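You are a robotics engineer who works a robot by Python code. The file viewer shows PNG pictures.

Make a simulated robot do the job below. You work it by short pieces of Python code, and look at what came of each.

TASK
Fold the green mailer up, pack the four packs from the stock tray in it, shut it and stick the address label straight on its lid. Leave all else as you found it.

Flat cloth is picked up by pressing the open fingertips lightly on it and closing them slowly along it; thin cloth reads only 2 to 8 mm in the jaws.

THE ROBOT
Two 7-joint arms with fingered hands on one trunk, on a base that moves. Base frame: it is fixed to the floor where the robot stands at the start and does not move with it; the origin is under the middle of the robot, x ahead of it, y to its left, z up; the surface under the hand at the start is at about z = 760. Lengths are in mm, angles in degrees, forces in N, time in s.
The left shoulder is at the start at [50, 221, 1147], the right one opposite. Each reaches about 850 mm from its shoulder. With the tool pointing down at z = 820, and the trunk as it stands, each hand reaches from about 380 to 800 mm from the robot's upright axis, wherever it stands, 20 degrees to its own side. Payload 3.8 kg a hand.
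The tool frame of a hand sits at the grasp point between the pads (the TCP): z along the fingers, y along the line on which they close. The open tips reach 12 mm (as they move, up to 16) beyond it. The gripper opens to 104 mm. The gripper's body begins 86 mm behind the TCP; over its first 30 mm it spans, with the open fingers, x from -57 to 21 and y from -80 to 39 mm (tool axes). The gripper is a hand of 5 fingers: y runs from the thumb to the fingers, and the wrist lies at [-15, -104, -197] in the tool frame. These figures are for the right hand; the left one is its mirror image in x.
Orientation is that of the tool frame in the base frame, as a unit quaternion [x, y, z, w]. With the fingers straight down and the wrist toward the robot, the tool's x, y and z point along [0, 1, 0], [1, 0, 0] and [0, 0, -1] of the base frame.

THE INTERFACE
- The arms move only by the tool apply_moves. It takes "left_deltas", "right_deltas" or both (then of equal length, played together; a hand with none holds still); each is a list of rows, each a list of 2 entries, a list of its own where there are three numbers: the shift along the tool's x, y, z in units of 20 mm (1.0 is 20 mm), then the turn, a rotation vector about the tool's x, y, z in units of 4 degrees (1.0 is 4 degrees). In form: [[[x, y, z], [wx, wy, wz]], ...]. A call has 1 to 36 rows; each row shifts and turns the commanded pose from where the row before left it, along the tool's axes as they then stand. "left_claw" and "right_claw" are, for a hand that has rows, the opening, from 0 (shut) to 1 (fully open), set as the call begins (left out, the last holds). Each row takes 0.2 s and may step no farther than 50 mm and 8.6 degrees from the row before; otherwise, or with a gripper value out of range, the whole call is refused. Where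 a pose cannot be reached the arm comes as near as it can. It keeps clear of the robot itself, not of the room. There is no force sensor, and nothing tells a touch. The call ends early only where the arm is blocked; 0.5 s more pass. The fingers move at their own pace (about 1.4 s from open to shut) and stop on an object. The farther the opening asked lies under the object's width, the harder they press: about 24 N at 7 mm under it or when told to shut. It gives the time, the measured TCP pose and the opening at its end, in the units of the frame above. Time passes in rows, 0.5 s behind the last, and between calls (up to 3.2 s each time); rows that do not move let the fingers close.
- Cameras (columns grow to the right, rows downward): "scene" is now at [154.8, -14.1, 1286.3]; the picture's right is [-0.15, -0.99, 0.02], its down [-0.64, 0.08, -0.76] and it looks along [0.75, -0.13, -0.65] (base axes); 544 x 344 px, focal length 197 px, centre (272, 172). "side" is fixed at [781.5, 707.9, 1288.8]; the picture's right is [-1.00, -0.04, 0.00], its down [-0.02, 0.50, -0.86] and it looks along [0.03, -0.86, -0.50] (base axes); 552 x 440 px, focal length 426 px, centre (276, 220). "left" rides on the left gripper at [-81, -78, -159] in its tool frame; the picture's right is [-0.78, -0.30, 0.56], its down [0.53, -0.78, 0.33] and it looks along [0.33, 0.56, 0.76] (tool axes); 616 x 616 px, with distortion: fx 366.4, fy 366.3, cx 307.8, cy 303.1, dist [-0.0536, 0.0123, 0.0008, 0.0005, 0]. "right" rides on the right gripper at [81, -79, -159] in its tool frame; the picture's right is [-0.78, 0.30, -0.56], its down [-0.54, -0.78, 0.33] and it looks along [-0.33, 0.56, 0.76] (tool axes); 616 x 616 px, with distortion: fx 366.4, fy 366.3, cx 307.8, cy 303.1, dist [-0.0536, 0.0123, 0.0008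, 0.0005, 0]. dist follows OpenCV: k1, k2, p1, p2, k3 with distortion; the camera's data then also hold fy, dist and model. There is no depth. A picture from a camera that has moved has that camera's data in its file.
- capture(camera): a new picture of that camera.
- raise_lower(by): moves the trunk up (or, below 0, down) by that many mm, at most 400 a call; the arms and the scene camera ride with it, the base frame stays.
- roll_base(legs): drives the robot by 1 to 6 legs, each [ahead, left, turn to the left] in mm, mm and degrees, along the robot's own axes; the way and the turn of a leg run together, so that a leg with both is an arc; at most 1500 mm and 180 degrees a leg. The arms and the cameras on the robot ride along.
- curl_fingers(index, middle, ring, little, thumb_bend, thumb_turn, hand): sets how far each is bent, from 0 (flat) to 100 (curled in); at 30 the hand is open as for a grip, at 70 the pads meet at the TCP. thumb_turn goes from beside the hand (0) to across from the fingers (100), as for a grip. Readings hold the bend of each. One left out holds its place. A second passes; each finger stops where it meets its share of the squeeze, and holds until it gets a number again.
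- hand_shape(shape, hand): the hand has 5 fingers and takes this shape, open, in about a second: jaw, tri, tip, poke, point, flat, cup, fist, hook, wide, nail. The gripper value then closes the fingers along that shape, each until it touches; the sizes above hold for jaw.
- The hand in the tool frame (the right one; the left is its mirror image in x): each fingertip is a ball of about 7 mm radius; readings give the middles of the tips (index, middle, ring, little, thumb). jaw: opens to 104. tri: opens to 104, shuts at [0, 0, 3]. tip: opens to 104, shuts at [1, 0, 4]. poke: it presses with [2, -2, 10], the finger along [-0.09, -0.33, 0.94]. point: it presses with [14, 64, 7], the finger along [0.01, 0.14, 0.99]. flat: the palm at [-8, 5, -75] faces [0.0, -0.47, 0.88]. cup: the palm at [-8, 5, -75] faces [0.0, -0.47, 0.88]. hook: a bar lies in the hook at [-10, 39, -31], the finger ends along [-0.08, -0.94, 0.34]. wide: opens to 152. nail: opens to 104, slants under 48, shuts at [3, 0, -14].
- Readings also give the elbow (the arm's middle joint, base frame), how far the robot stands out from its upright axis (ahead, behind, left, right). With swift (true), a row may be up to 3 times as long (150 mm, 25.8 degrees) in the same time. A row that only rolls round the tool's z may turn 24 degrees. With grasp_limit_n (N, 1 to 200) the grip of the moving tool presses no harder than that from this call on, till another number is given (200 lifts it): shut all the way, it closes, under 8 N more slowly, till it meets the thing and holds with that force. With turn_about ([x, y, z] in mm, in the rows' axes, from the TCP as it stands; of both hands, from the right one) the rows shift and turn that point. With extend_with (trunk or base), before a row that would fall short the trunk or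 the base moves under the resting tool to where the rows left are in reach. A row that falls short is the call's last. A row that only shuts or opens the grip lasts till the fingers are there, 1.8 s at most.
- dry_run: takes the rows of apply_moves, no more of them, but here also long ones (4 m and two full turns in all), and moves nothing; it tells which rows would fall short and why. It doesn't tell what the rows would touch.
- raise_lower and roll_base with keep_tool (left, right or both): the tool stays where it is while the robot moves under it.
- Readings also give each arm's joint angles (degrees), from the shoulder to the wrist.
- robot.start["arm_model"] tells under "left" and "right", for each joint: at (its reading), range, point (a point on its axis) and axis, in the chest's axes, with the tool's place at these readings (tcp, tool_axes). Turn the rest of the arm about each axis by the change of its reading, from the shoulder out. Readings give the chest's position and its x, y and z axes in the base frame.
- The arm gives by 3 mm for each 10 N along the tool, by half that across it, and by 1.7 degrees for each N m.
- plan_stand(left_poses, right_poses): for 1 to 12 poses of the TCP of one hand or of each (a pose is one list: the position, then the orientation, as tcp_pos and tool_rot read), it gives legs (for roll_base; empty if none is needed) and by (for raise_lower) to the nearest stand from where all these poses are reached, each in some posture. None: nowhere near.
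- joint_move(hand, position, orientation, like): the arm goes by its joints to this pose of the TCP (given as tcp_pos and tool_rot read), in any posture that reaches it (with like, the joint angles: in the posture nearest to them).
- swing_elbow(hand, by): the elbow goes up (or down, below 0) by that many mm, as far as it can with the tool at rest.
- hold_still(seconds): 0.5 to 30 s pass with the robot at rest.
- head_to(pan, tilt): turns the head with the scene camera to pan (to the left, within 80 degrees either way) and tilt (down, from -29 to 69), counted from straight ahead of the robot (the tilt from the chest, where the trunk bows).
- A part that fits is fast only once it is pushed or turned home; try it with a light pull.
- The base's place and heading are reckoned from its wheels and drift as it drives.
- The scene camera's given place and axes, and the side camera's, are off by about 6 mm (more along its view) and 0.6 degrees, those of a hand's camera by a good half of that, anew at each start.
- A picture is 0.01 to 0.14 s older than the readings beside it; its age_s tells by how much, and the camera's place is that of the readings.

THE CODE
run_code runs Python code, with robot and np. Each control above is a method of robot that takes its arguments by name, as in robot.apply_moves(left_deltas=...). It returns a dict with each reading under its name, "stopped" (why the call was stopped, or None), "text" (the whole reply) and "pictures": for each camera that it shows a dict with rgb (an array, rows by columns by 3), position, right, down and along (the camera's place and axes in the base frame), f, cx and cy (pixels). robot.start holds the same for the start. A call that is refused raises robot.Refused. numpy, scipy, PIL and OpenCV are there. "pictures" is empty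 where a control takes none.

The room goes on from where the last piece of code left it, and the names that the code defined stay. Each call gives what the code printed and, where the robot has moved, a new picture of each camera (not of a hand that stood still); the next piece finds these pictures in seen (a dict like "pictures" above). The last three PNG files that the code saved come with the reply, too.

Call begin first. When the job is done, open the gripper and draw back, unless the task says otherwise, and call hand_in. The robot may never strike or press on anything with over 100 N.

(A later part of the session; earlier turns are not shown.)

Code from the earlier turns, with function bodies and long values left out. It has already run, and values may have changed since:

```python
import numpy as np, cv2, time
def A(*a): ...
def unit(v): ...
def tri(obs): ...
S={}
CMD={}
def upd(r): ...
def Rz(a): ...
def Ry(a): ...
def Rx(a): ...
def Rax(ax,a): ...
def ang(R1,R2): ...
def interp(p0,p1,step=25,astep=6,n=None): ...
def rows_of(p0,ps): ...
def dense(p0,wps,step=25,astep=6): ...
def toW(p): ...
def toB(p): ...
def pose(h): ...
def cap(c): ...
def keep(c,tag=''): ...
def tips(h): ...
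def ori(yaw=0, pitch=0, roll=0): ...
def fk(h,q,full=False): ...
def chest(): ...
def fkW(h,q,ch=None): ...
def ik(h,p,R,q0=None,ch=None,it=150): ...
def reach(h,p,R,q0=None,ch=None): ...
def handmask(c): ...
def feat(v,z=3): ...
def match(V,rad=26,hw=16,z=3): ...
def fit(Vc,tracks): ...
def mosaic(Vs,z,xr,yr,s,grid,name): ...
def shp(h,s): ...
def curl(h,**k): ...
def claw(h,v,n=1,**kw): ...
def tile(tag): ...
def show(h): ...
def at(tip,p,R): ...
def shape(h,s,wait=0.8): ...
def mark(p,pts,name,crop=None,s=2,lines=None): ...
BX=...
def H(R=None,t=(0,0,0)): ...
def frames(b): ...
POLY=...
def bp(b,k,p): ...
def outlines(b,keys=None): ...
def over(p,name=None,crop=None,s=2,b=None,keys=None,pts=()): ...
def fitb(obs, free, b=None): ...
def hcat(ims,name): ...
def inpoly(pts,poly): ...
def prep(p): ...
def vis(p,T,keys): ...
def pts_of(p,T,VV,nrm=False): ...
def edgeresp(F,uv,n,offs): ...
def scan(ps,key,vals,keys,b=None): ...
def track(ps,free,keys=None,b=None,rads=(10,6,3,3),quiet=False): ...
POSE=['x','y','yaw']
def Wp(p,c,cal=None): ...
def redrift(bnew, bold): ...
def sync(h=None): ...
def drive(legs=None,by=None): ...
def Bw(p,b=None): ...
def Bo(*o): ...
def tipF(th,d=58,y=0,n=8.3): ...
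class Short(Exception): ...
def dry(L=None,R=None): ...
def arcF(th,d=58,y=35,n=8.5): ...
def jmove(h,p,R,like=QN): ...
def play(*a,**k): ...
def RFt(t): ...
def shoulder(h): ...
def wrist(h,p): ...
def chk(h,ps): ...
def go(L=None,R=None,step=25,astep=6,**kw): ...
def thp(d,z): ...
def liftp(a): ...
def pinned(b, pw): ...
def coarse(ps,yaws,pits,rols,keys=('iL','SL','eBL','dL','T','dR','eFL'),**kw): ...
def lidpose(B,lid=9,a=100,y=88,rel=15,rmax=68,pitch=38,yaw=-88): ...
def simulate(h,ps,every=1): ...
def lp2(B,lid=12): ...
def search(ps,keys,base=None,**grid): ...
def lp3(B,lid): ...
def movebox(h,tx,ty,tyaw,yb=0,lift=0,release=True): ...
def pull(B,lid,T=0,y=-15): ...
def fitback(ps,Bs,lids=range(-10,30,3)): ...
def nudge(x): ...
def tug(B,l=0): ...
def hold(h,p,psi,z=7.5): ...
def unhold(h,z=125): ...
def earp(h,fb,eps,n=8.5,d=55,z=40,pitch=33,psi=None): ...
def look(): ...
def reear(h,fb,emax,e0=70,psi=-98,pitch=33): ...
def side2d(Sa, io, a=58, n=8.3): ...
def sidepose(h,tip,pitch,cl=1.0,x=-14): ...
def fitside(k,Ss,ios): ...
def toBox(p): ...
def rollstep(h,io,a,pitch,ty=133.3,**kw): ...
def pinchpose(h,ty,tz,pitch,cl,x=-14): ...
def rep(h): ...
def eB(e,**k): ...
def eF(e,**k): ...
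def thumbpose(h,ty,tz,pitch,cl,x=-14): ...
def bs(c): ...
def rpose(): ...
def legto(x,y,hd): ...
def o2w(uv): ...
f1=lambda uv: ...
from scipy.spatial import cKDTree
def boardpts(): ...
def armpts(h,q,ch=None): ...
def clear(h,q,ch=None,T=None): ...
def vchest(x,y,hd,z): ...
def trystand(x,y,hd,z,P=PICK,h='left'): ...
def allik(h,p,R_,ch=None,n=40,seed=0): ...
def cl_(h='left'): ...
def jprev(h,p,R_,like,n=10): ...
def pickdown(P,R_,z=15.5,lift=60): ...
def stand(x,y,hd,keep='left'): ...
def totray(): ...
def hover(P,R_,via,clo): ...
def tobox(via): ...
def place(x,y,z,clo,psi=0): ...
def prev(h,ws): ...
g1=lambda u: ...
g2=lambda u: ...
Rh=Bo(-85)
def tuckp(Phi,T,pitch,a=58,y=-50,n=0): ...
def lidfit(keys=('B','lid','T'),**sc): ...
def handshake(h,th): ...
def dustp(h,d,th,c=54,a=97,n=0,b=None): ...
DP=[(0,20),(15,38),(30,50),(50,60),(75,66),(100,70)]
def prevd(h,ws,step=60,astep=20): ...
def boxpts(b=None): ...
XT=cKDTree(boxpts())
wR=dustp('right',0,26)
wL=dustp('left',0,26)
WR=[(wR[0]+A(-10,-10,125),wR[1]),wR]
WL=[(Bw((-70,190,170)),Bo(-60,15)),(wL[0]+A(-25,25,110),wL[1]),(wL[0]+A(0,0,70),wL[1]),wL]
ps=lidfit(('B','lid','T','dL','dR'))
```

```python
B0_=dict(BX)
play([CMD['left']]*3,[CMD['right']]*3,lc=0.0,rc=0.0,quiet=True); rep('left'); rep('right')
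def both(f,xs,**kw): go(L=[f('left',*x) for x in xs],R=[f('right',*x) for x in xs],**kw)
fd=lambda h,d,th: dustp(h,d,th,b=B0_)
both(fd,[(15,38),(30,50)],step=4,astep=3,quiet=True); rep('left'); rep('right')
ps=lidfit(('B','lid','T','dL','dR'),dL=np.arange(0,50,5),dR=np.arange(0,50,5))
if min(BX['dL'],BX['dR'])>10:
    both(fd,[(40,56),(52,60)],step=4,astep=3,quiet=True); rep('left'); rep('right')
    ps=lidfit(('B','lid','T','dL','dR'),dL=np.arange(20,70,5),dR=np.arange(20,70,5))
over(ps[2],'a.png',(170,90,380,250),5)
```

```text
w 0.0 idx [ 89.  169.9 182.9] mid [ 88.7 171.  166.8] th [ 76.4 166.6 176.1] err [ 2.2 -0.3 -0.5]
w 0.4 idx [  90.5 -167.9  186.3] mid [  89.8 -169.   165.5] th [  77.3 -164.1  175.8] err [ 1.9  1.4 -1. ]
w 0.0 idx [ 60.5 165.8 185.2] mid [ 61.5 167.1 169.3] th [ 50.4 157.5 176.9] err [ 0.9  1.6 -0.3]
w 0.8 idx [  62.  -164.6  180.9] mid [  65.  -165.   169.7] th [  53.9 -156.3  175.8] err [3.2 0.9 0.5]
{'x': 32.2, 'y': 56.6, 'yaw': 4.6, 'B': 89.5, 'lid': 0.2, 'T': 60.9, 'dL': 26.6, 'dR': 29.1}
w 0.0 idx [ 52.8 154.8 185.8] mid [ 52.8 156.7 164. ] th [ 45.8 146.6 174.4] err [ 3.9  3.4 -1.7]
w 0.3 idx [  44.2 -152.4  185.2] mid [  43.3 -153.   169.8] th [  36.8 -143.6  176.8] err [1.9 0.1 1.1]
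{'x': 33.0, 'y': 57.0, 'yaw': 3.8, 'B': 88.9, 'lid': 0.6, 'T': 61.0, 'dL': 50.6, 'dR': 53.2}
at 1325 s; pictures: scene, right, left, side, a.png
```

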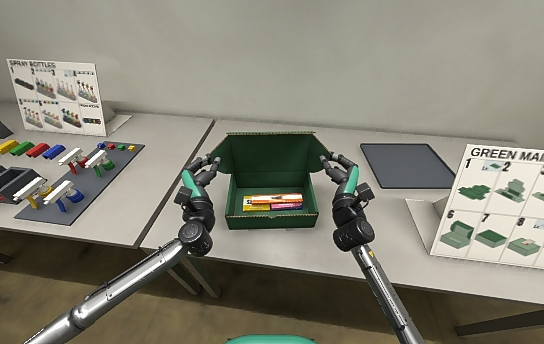

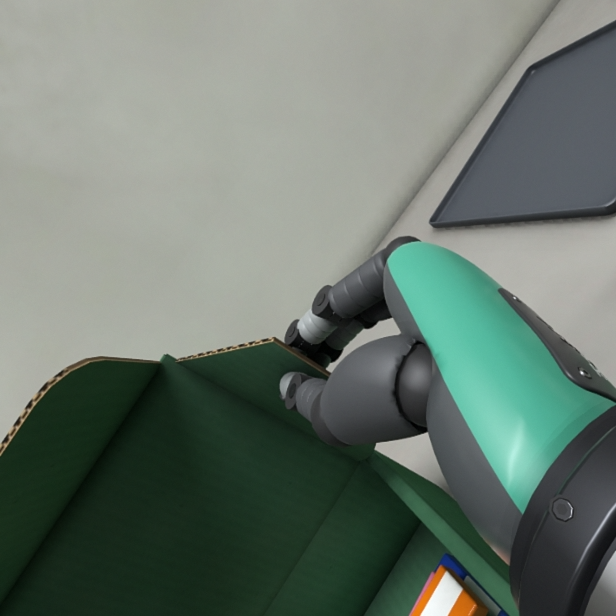

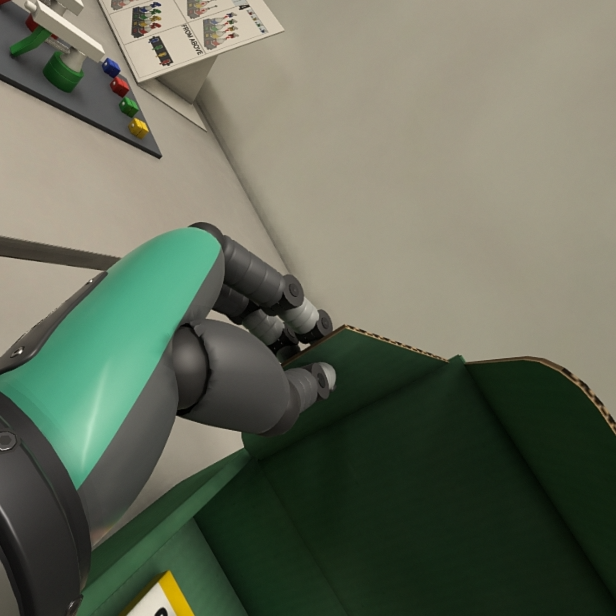

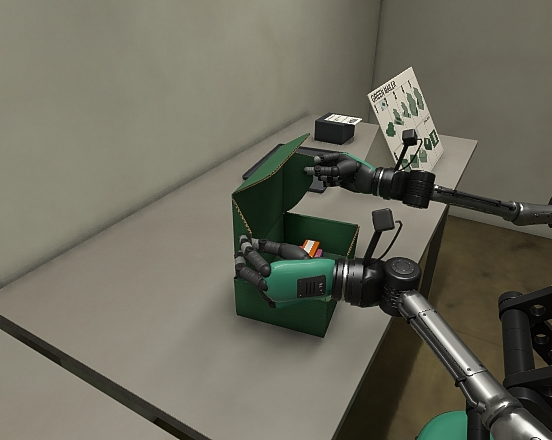

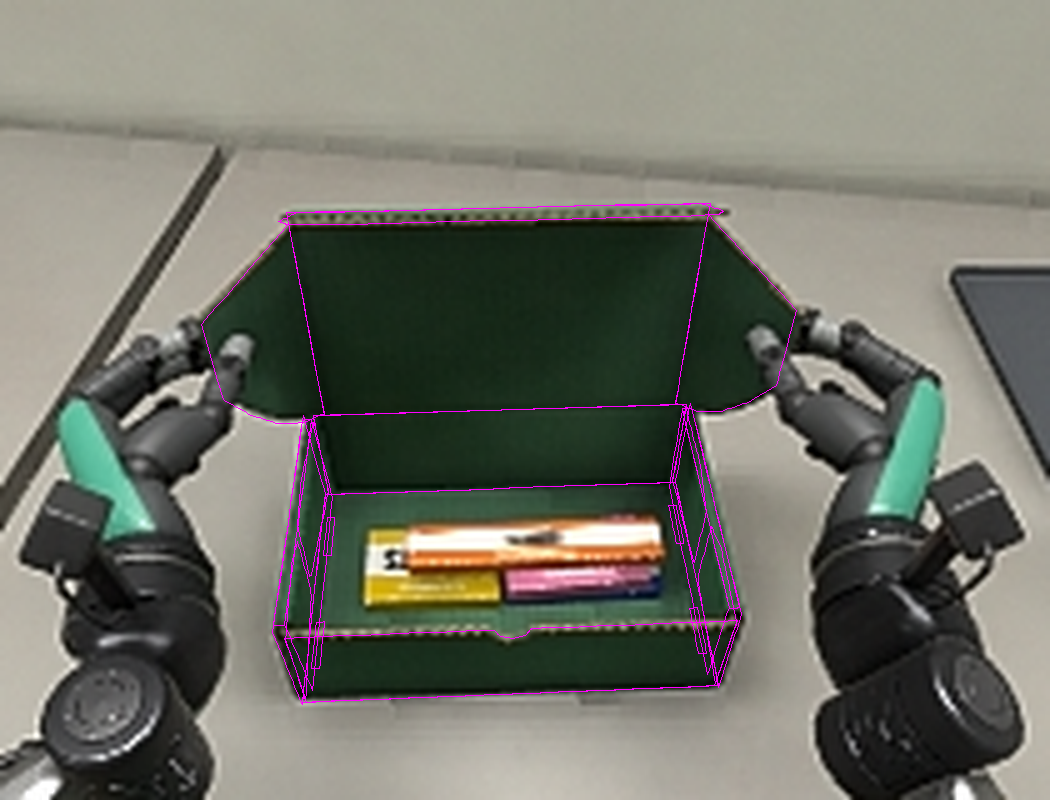

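```python
both(fd,[(65,64),(80,68)],step=4,astep=3,quiet=True); cl_(); cl_('right')
both(fd,[(90,70),(101,71)],step=4,astep=3,quiet=True); rep('left'); rep('right')
ps=lidfit(('B','lid','T','dL','dR'),dL=np.arange(75,120,5),dR=np.arange(75,120,5)); over(ps[2],'a.png',(170,90,380,290),5)
both(fd,[(85,66),(70,60),(60,54)],step=5,astep=4,quiet=True)
play([CMD['left']]*3,[CMD['right']]*3,lc=0.35,rc=0.35,quiet=True)
both(lambda h,d,th: dustp(h,d,th,c=105,b=B0_),[(58,45)],step=10,quiet=True)
ps=lidfit(('B','lid','T','dL','dR'),dL=np.arange(35,90,5),dR=np.arange(35,90,5)); over(ps[2],'b.png',(170,90,380,290),5)
```

```text
q [ 16  31 -47 115 120  71  -8] el [-378.  399.  145.] clear (493, 'wrist') err [ 2.2  3.2 -0.1]
 q [ -2   5 -22 115 -71 -38 157] el [-446. -192.  109.] clear (222, 'knuckle') err [ 0.4 -1.9  1.5]
w 0.5 idx [ 35.1 113.5 185. ] mid [ 34.  115.7 165.7] th [ 30.9 100.7 174.8] err [ 1.3  5.3 -0.7]
w 0.5 idx [  32.1 -114.2  186.3] mid [  32.1 -115.6  169.4] th [  27.  -102.7  177.4] err [-0.1 -5.4 -0.1]
{'x': 35.2, 'y': 53.8, 'yaw': 2.9, 'B': 86.9, 'lid': 4.4, 'T': 56.6, 'dL': 108.6, 'dR': 105.9}
{'x': 33.9, 'y': 57.3, 'yaw': 3.2, 'B': 88.1, 'lid': 1.4, 'T': 59.7, 'dL': 63.9, 'dR': 63.2}
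at 1335 s; pictures: scene, right, left, side, a.png, b.png
```

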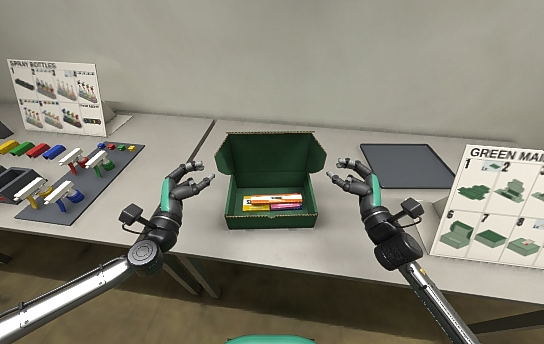

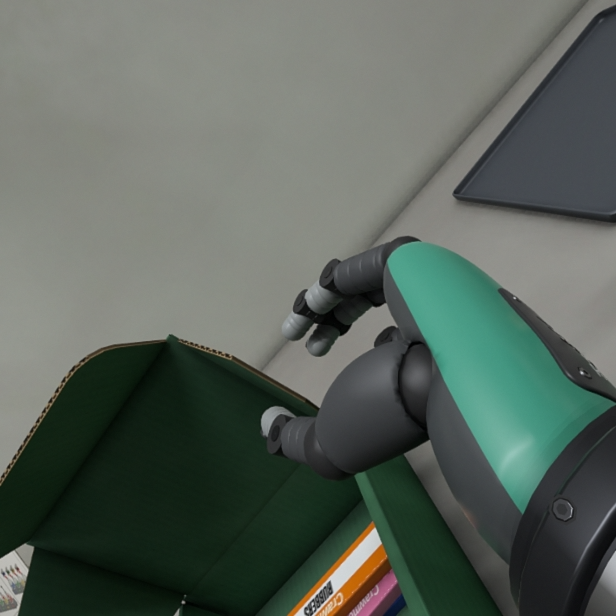

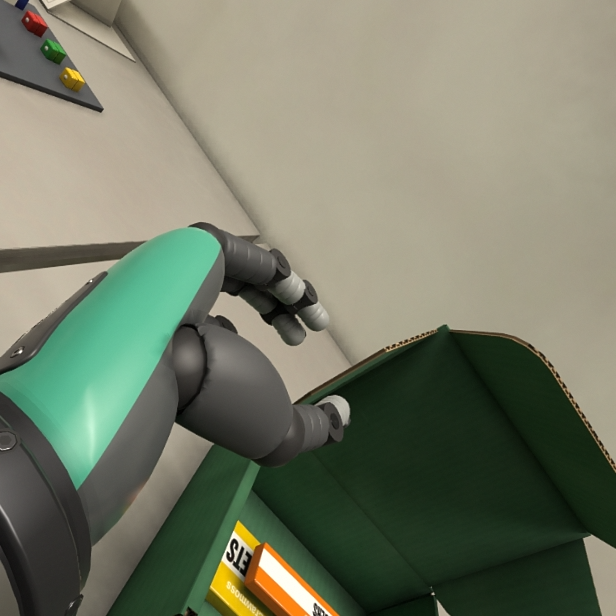

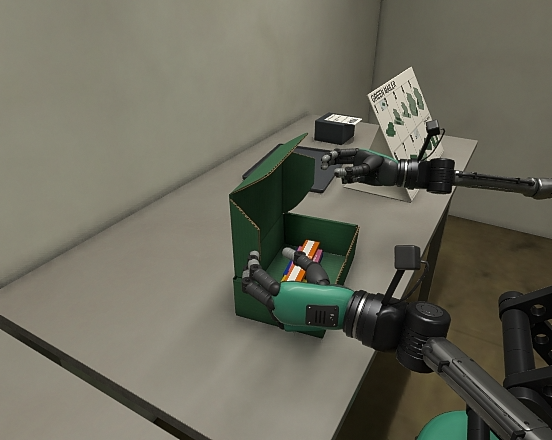

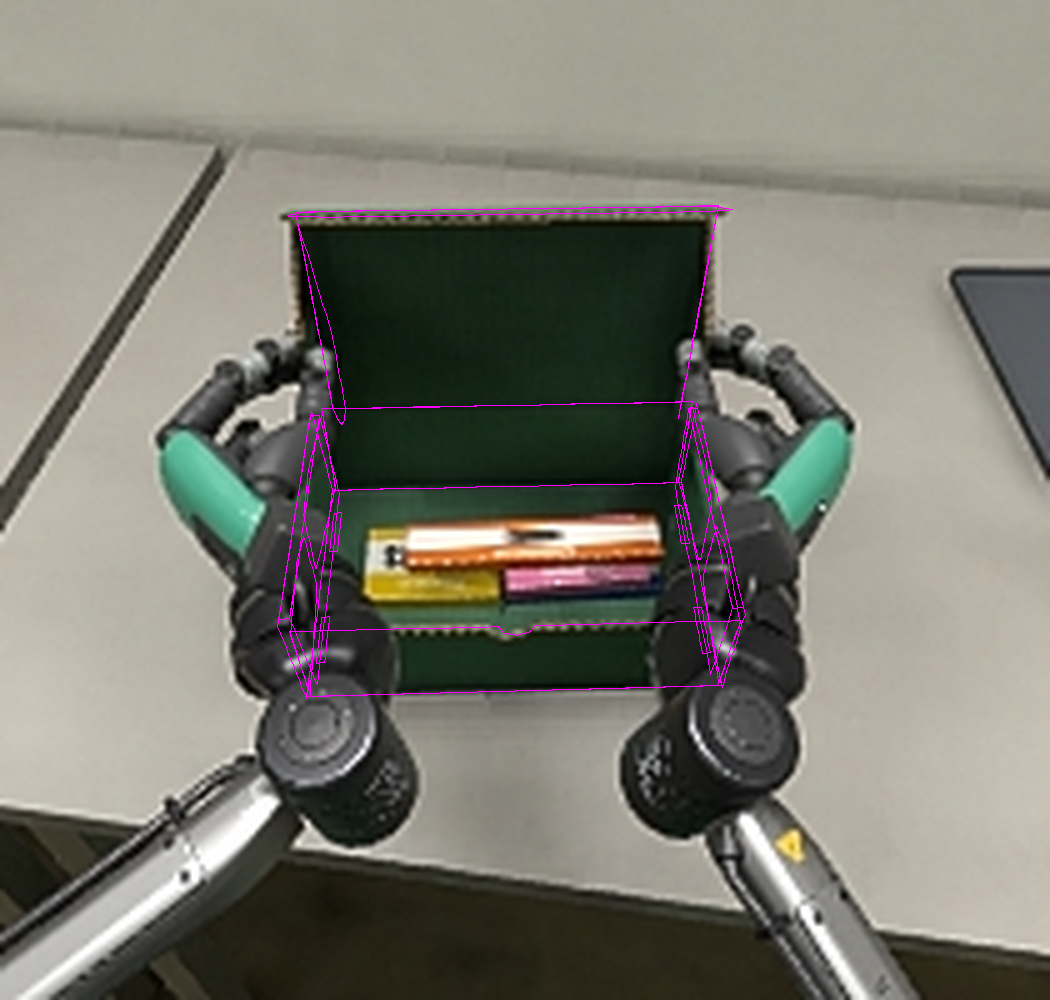

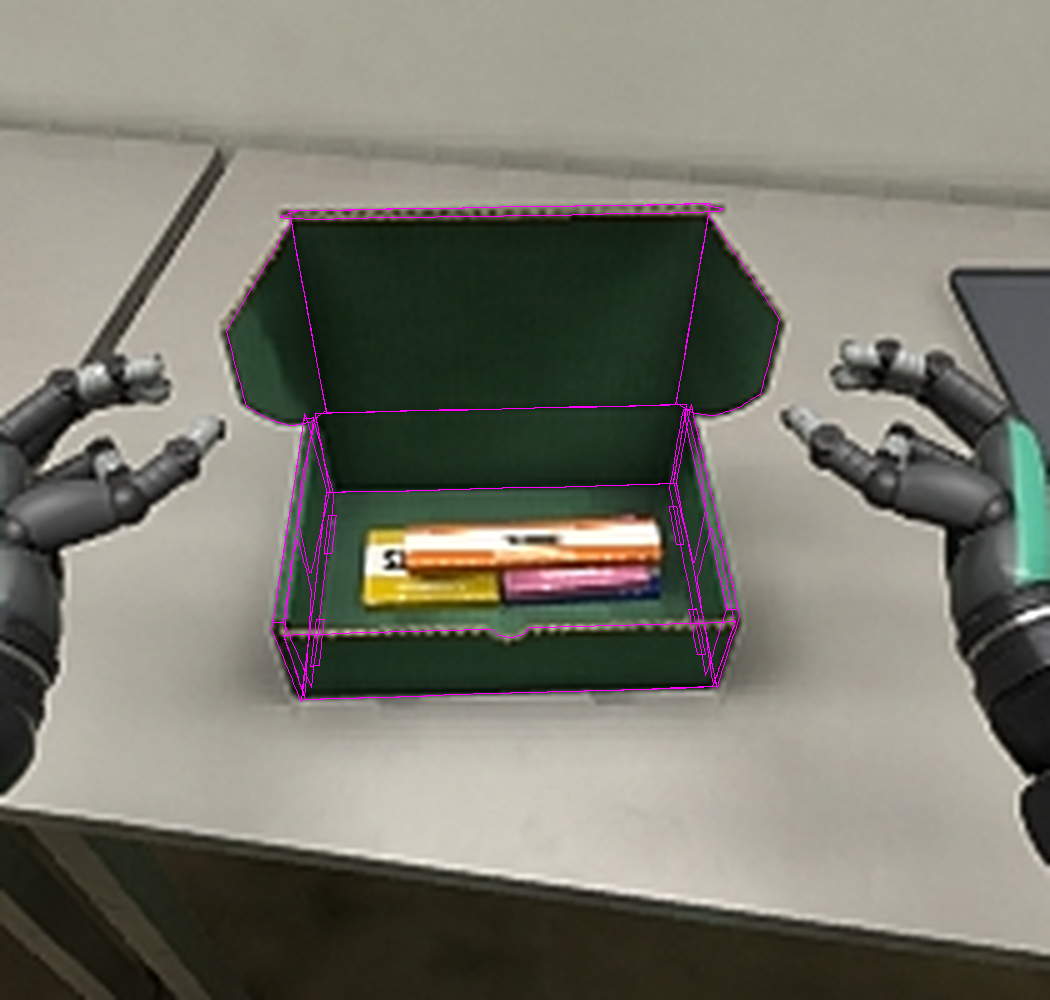

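```python
XT=cKDTree(boxpts())
def lidframe(phi,b=None):
    c=dict(b or BX); c['lid']=180-phi-c['B']
    o=bp(c,'lid',(0,0,0)); return o,np.column_stack([bp(c,'lid',e)-o for e in ((1,0,0),(0,1,0),(0,0,1))])
SEP=57.0
def cornp(h,phi,ty=119,a=113,nt=42,lam=28,dn=0,b=None):
    s=1 if h=='left' else -1; o,M=lidframe(phi,b)
    Pt=A(a,s*ty,nt+dn); dy=np.sqrt(SEP**2-(nt+10.5)**2); v=unit(A(0,-s*dy,-(nt+10.5)))
    out=unit(A(0,s*(nt+10.5),-dy))
    z=-(np.cos(np.radians(lam))*A(1,0,0)+np.sin(np.radians(lam))*out)
    yv=M@v; zv=M@z; R_=np.column_stack([np.cross(yv,zv),yv,zv])
    return at(A(0,-SEP/2,2.8),o+M@Pt,R_)
phi0=180-BX['B']-BX['lid']; print(phi0)
CW={}
for h in ('left','right'):
    s=1 if h=='left' else -1; p,R_=CMD[h]; w=cornp(h,phi0,ty=175,a=135)
    CW[h]=[(p+A(10,s*15,50),R_),w,cornp(h,phi0,ty=165)]
    prevd(h,CW[h]); ws=CW[h]+[cornp(h,x) for x in (phi0,75,60,45,30)]; prev(h,ws); dry(**{'L' if s>0 else 'R':ws})
```

```text
90.52067607979296
left board (603, 'knuckle', [93.0, 216.0, 195.0]) box (42, 'knuckle', [93.0, 216.0, 195.0]) end q [ 129   46 -141   90  152  -27  -11] e 0
[ 27. 245. 228.] e 0 [  9  67 -35 131 134  45  10] el [-417.  530.  274.] (615, 'thumb') (87, 'knuckle')
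[ 93. 226. 217.] e 0 [ 132   47 -142   90  152  -30  -10] el [-255.  472.  503.] (613, 'knuckle') (59, 'knuckle')
[ 93. 216. 195.] e 0 [ 128   46 -141   90  152  -27  -11] el [-246.  468.  494.] (603, 'knuckle') (42, 'knuckle')
[ 96. 170. 195.] e 0 [ 129   40 -141   91  153  -23   -6] el [-228.  443.  505.] (558, 'knuckle') (4, 'knuckle')
[ 65. 168. 187.] e 0 [ 130   51 -142  109   80   -6   51] el [-263.  485.  490.] (550, 'knuckle') (-5, 'knuckle')
[ 39. 167. 172.] e 0 [  93   68 -105  121   19  -18   80] el [-312.  531.  383.] (545, 'knuckle') (0, 'knuckle')
[ 17. 166. 150.] e 0 [ 60  71 -82 125 -33 -22 107] el [-346.  536.  331.] (543, 'knuckle') (8, 'knuckle')
[  2. 165. 124.] e 0 [ 42  68 -77 121 -77 -32 130] el [-361.  530.  296.] (541, 'knuckle') (31, 'thumb')
every row is in reach
right board (81, 'wrist', [89.0, -112.0, 221.0]) box (42, 'knuckle', [110.0, -94.0, 195.0]) end q [ 128   41 -143   85  -16   31  158] e 0
[  45. -130.  228.] e 0 [ -7  40  -9 128 -27 -23 151] el [-453. -360.  175.] (141, 'knuckle') (87, 'knuckle')
[ 111. -104.  217.] e 0 [ 130   42 -144   84  -16   34  159] el [-220. -352.  508.] (130, 'wrist') (59, 'knuckle')
[110. -94. 195.] e 0 [ 127   41 -143   85  -16   31  158] el [-213. -348.  498.] (124, 'wrist') (42, 'knuckle')
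[108. -48. 195.] e 0 [ 128   35 -143   86  -15   26  162] el [-200. -325.  507.] (164, 'wrist') (4, 'knuckle')
[ 77. -50. 187.] e 0 [ 130   46 -144  105  -29    5  160] el [-233. -371.  499.] (153, 'wrist') (-5, 'knuckle')
[ 51. -51. 172.] e 0 [ 124   57 -142  117  -32  -13  143] el [-259. -407.  460.] (162, 'wrist') (0, 'knuckle')
[ 30. -52. 150.] e 0 [ 107   65 -133  122  -55  -28  143] el [-278. -427.  407.] (165, 'wrist') (9, 'knuckle')
[ 15. -53. 124.] e 0 [  94   62 -133  118  -76  -47  145] el [-270. -420.  374.] (160, 'wrist') (31, 'thumb')
every row is in reach
at 1335 s; pictures: scene, side
```

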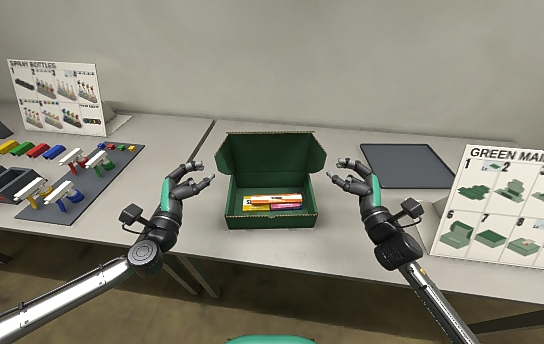

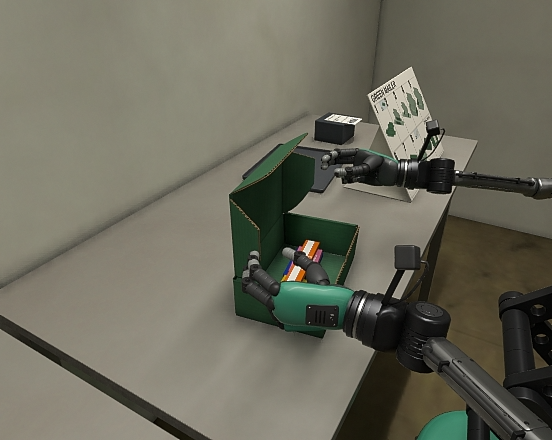

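```python
pl,Rl=CMD['left']; pr,Rr=CMD['right']
go(L=[(pl+A(-15,70,20),Rl)],R=[(pr+A(-15,-40,20),Rr)],quiet=True); cl_(); cl_('right')
TL=(A(20,290,215),cornp('left',90)[1]); TR=(A(20,-165,215),cornp('right',90)[1])
ql=jprev('left',*TL,[50,45,-50,100,40,-55,45.]); qr=jprev('right',*TR,[50,45,-50,100,40,-55,45.])
```

```text
q [ -2  80 -32 128 120  47  34] el [-430.  548.  334.] clear (672, 'thumb') err [5.  0.3 1.6]
 q [-17  34  -1 127 -26 -13 147] el [-496. -345.  170.] clear (116, 'knuckle') err [ 1.5 -1.   1.2]
target [ 48.  69. -36. 105.  98. -61.  11.] 0.016539574670059277
   [  5. 301. 199.] el [-430.  552.  334.] (672, 'thumb') (136, 'thumb')
   [ 18. 279. 204.] el [-424.  551.  330.] (659, 'thumb') (117, 'thumb')
   [ 26. 260. 207.] el [-418.  550.  327.] (648, 'thumb') (101, 'knuckle')
   [ 32. 245. 209.] el [-411.  548.  324.] (641, 'thumb') (85, 'knuckle')
   [ 35. 235. 209.] el [-404.  547.  321.] (637, 'thumb') (75, 'knuckle')
   [ 36. 231. 208.] el [-395.  545.  320.] (638, 'thumb') (69, 'knuckle')
   [ 36. 233. 206.] el [-386.  544.  320.] (642, 'thumb') (68, 'knuckle')
   [ 34. 240. 205.] el [-377.  542.  320.] (647, 'knuckle') (71, 'knuckle')
   [ 31. 252. 206.] el [-368.  540.  321.] (651, 'knuckle') (79, 'knuckle')
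   [ 26. 269. 209.] el [-358.  538.  324.] (659, 'knuckle') (89, 'knuckle')
   [ 20. 290. 215.] el [-348.  536.  328.] (670, 'knuckle') (104, 'knuckle')
target [ 49.  68. -36. 106.  99. -62.   9.] 0.022146442242026842
   [  21. -155.  200.] el [-499. -341.  170.] (116, 'knuckle') (119, 'knuckle')
   [  44. -147.  195.] el [-468. -353.  172.] (123, 'knuckle') (99, 'thumb')
   [  62. -139.  188.] el [-440. -365.  178.] (126, 'palm') (80, 'thumb')
   [  75. -131.  178.] el [-413. -376.  188.] (129, 'palm') (66, 'thumb')
   [  82. -126.  169.] el [-389. -386.  202.] (126, 'flange') (58, 'thumb')
   [  83. -124.  162.] el [-368. -396.  219.] (121, 'flange') (56, 'thumb')
   [  78. -126.  159.] el [-351. -406.  238.] (115, 'flange') (60, 'thumb')
   [  69. -132.  162.] el [-338. -415.  259.] (107, 'wrist') (68, 'knuckle')
   [  55. -141.  172.] el [-329. -423.  281.] (99, 'wrist') (70, 'knuckle')
   [  38. -153.  190.] el [-324. -431.  303.] (95, 'flange') (77, 'knuckle')
   [  20. -165.  215.] el [-323. -438.  325.] (96, 'flange') (92, 'knuckle')
at 1336 s; pictures: scene, right, left, side
```

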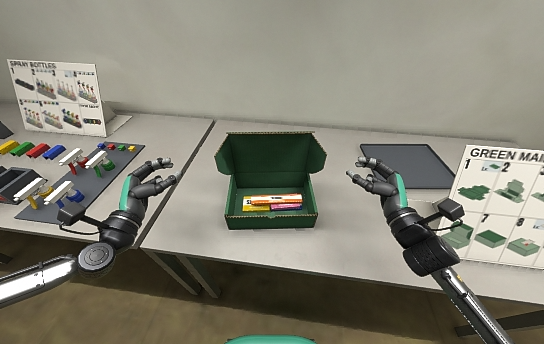

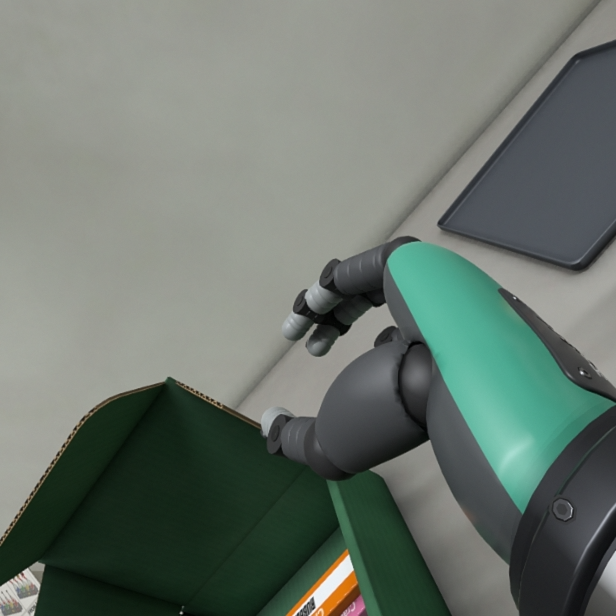

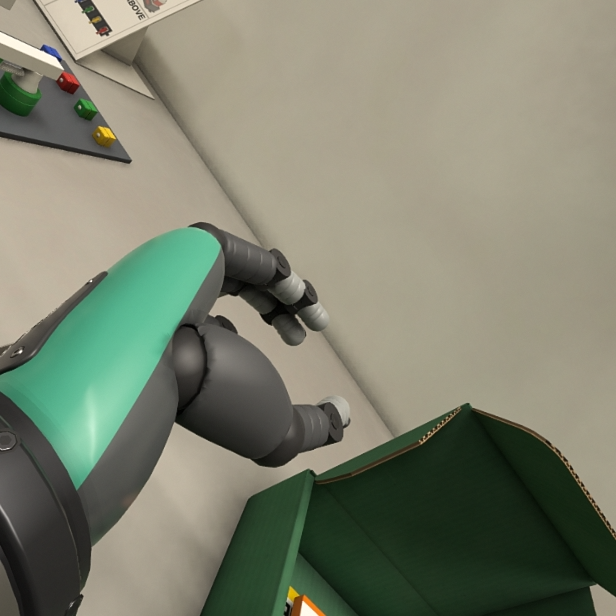

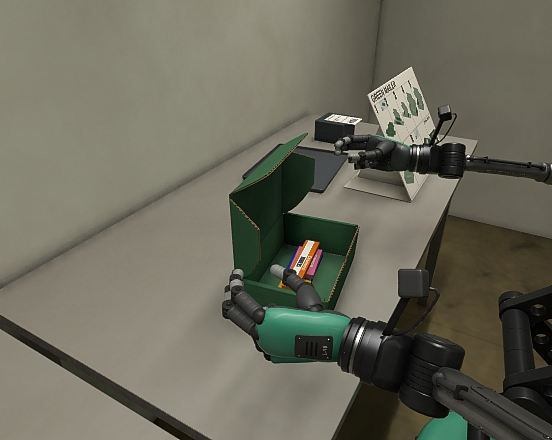

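```python
jmove('left',*TL,like=ql); jmove('right',*TR,like=qr)
CL=(SEP-14.5)/104
ps=lidfit(('B','lid','T','dL','dR')); phi0=180-BX['B']-BX['lid']
for h in ('left','right'):
    ws=[cornp(h,phi0,ty=180,a=120),cornp(h,phi0,ty=165)]+[cornp(h,x) for x in (phi0,75,60,45,30)]; prev(h,ws); dry(**{'L' if h=='left' else 'R':ws})
go(L=[cornp('left',phi0,ty=185,a=118)],R=[cornp('right',phi0,ty=185,a=118)],lc=CL,rc=CL,step=15,quiet=True); rep('left'); rep('right')
print(S['left_fingertips'],S['right_fingertips'])
```

```text
left [ 20.9 288.8 214.4] [47.0, 68.6, -34.0, 104.4, 97.6, -61.3, 11.1] [-349.9  536.1  325.4]
right [  19.3 -163.7  214.7] [47.6, 67.8, -34.7, 105.7, 98.5, -62.7, 9.2] [-324.  -435.7  322.2]
{'x': 33.4, 'y': 57.9, 'yaw': 2.8, 'B': 88.2, 'lid': 1.1, 'T': 60.0, 'dL': 64.4, 'dR': 63.3}
[ 93. 231. 202.] e 0 [ 59  49 -42  89  86 -66  13] el [-267.  478.  292.] (618, 'knuckle') (58, 'knuckle')
[ 94. 216. 195.] e 0 [ 59  48 -43  90  84 -65  15] el [-263.  472.  288.] (603, 'knuckle') (43, 'knuckle')
[ 96. 170. 195.] e 0 [ 61  43 -46  91  79 -64  21] el [-247.  454.  284.] (558, 'knuckle') (5, 'knuckle')
[ 65. 169. 187.] e 0 [ 49  54 -44 109  68 -47  24] el [-300.  492.  276.] (550, 'knuckle') (-4, 'knuckle')
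[ 39. 167. 172.] e 0 [ 36  61 -41 121  48 -31  32] el [-348.  514.  272.] (546, 'knuckle') (0, 'knuckle')
[ 18. 166. 150.] e 0 [ 13  57 -30 125  17 -17  40] el [-401.  505.  235.] (544, 'knuckle') (8, 'knuckle')
[  2. 166. 124.] e 0 [ -5  43 -19 121  -3   0  33] el [-461.  459.  182.] (542, 'knuckle') (31, 'thumb')
every row is in reach
[ 110. -109.  202.] e 0 [ 62  46 -43  84  87 -68   9] el [-234. -366.  293.] (109, 'fore') (58, 'knuckle')
[109. -94. 195.] e 0 [ 61  44 -44  85  85 -67  10] el [-232. -361.  289.] (114, 'fore') (42, 'knuckle')
[107. -48. 195.] e 0 [ 63  40 -47  87  81 -65  16] el [-219. -344.  285.] (137, 'fore') (4, 'knuckle')
[ 76. -49. 187.] e 0 [ 51  51 -44 106  72 -48  18] el [-272. -387.  273.] (155, 'wrist') (-5, 'knuckle')
[ 50. -51. 172.] e 0 [ 38  59 -42 118  56 -30  23] el [-320. -413.  269.] (164, 'wrist') (1, 'knuckle')
[ 28. -52. 150.] e 0 [ 17  58 -32 122  30 -15  29] el [-371. -413.  240.] (168, 'wrist') (10, 'knuckle')
[ 13. -52. 124.] e 0 [  0  47 -23 119  12   2  22] el [-424. -382.  194.] (163, 'wrist') (30, 'thumb')
every row is in reach
w 41.6 idx [ 92.2 155.3 199.2] mid [ 97.2 169.9 191.3] th [ 41.9 185.2 197.4] err [ 1.2 -0.3 -0.5]
w 42.6 idx [  92.1 -153.1  200.3] mid [  98.7 -167.6  192.2] th [  43.2 -183.7  198.4] err [1.9 1.5 0.7]
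[[-8.1, 28.6, 4.3], [9.2, 27.6, 4.0], [24.6, -6.9, -55.1], [37.1, -8.2, -62.5], [0.1, -29.4, 2.5]] [[8.9, 28.3, 4.8], [-8.9, 28.8, 4.4], [-25.6, -7.1, -55.5], [-36.1, -8.6, -62.0], [-0.1, -28.6, 2.8]]
at 1344 s; pictures: scene, right, left, side
```

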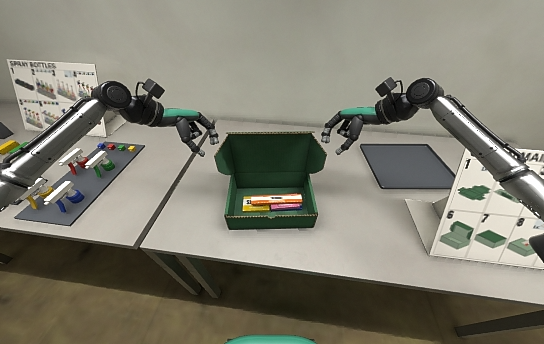

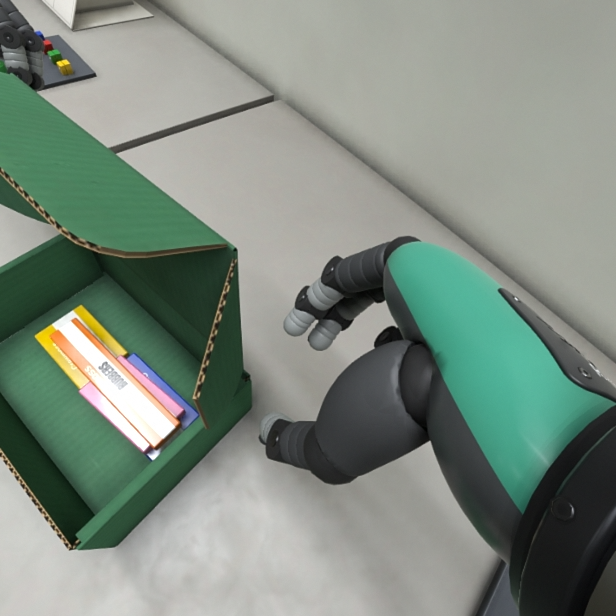

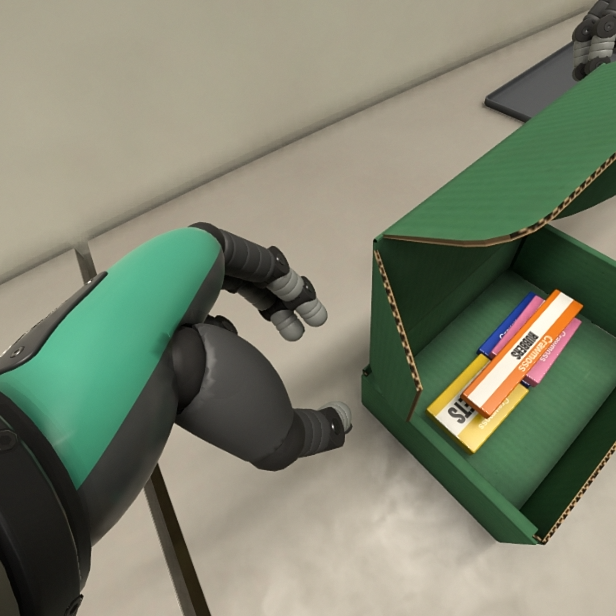

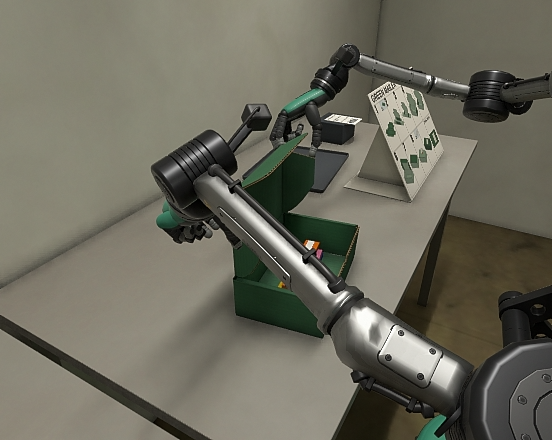

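```python
ps=lidfit(('B','lid','T','dL','dR')); phi0=180-BX['B']-BX['lid']; B1_=dict(BX)
OFF={'left':A(0,0,0.),'right':A(0,0,0.)}
def fc(h,phi,ty=119,dn=0):
    p,R_=cornp(h,phi,ty=ty,dn=dn,b=B1_); return (p+Rz(B1_['yaw'])@OFF[h],R_)
both(fc,[(phi0,160,-3)],step=10,quiet=True)
both(fc,[(phi0,135,-2),(phi0,118,0)],step=4,quiet=True); rep('left'); rep('right')
ps=lidfit(('B','lid','T','dL','dR'),dL=np.arange(70,105,3),dR=np.arange(70,105,3))
over(ps[1],'a.png',None,1.5); over(ps[3],'b.png',None,1.5)
```

```text
{'x': 34.3, 'y': 57.7, 'yaw': 3.2, 'B': 88.6, 'lid': 0.7, 'T': 60.3, 'dL': 64.1, 'dR': 62.2}
w 43.4 idx [ 91.3  88.5 194.5] mid [ 96.3 103.3 186.2] th [ 40.1 118.5 191.7] err [ 0.8  0.2 -0.5]
w 41.9 idx [ 91.  -88.6 194.2] mid [  97.2 -103.2  186.3] th [  40.9 -120.2  192.7] err [ 0.8 -1.1 -0.1]
{'x': 35.4, 'y': 58.2, 'yaw': 3.1, 'B': 91.1, 'lid': -2.5, 'T': 61.1, 'dL': 95.4, 'dR': 95.7}
at 1349 s; pictures: scene, right, left, side, a.png, b.png
```

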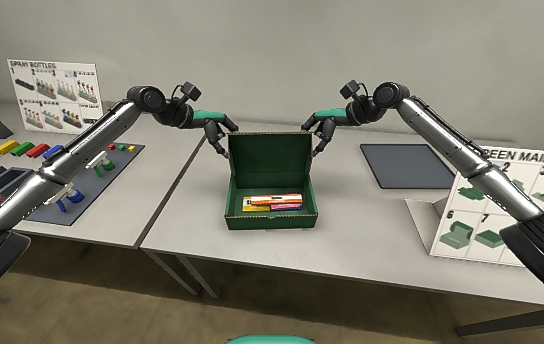

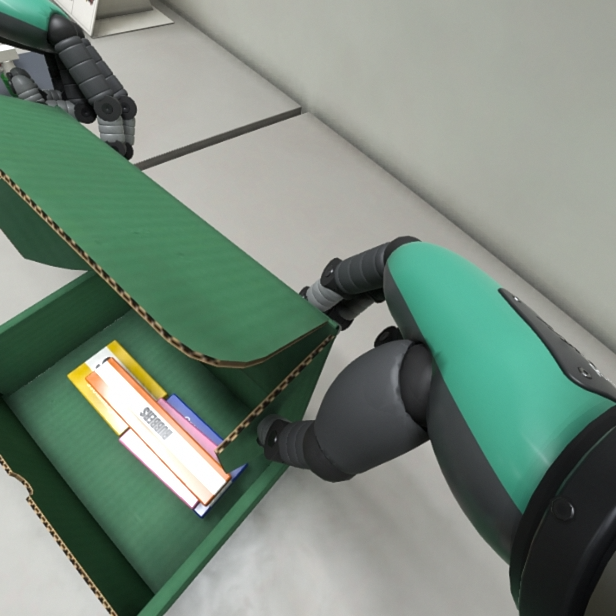

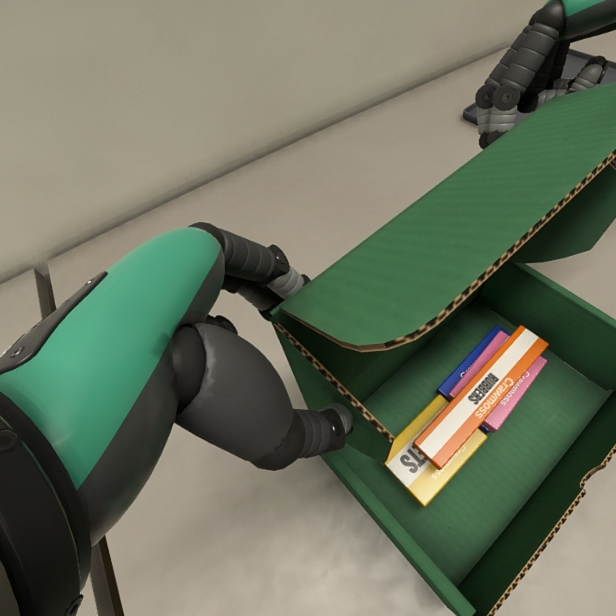

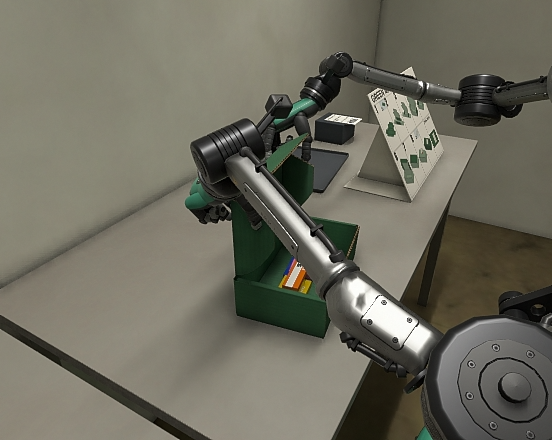

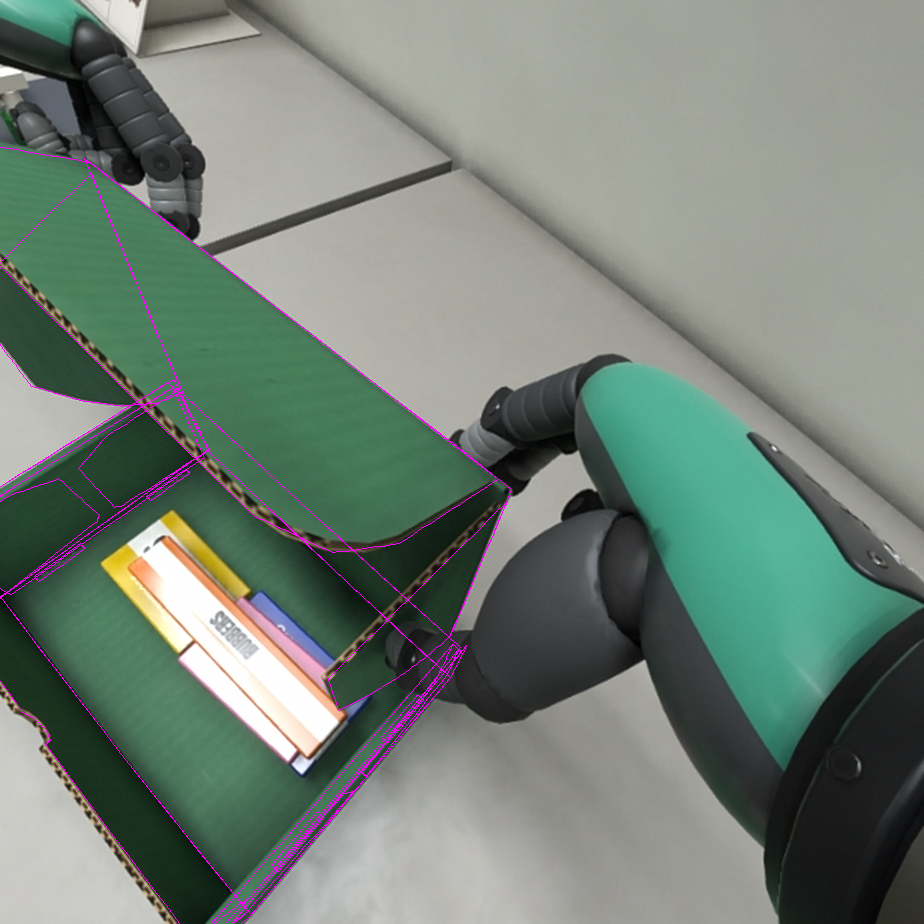

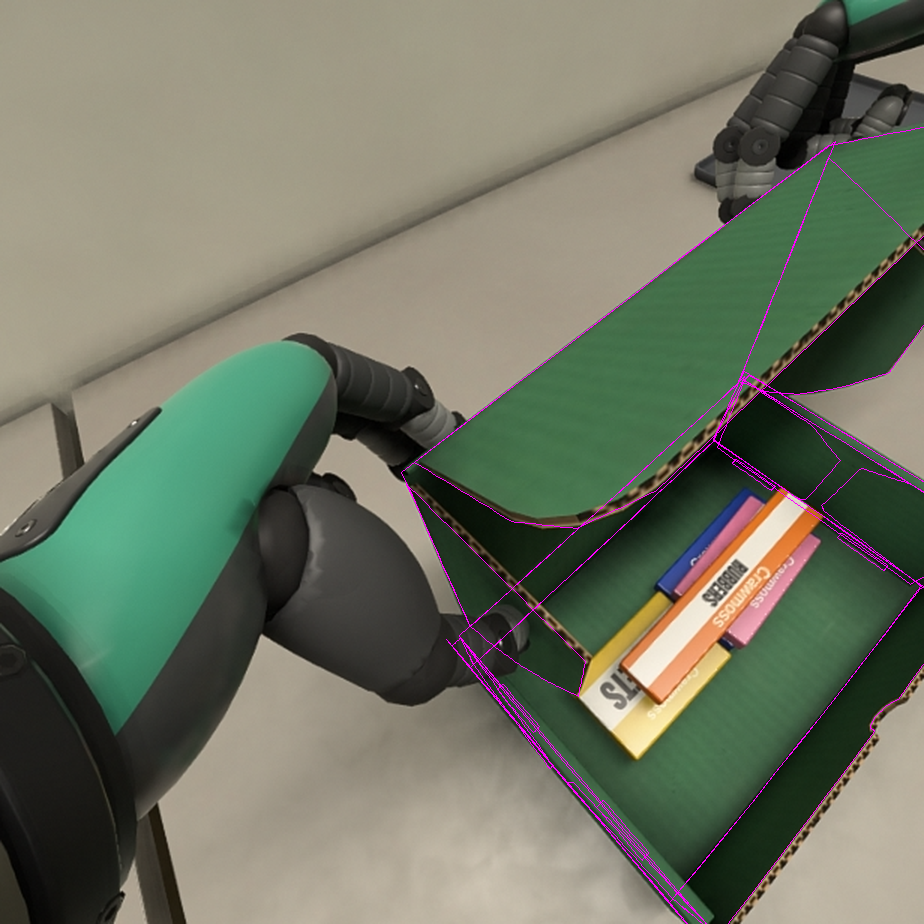

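```python
def lidstep(phis,ty=118.5):
    both(fc,[(x,ty,0) for x in phis],step=4,astep=2,quiet=True); rep('left'); rep('right')
    l=180-phis[-1]-BX['B']; BX['lid']=l
    ps=look(); search(ps,['lid','T','dL','dR'],lid=np.arange(l-15,l+8,2)); track(ps,POSE+['B','lid','T','dL','dR'],rads=(8,5,3)); print('phi',180-BX['B']-BX['lid']); return ps
ps=lidstep([84,78,72])
over(ps[1],'a.png',None,1.5); over(ps[3],'b.png',None,1.5)
```

```text
w 42.0 idx [ 50.9  89.5 193. ] mid [ 59.5 102.6 187. ] th [  6.5 118.3 174.5] err [ 0.7 -0.5  1.5]
w 42.8 idx [ 48.8 -89.9 193.5] mid [  58.3 -103.2  186.9] th [   3.8 -120.1  176. ] err [-1.9 -0.2  1.4]
{'x': 24.4, 'y': 57.2, 'yaw': 2.9, 'B': 91.3, 'lid': 11.9, 'T': 60.0, 'dL': 96.2, 'dR': 98.2}
phi 76.78957275210337
at 1352 s; pictures: scene, right, left, side, a.png, b.png
```

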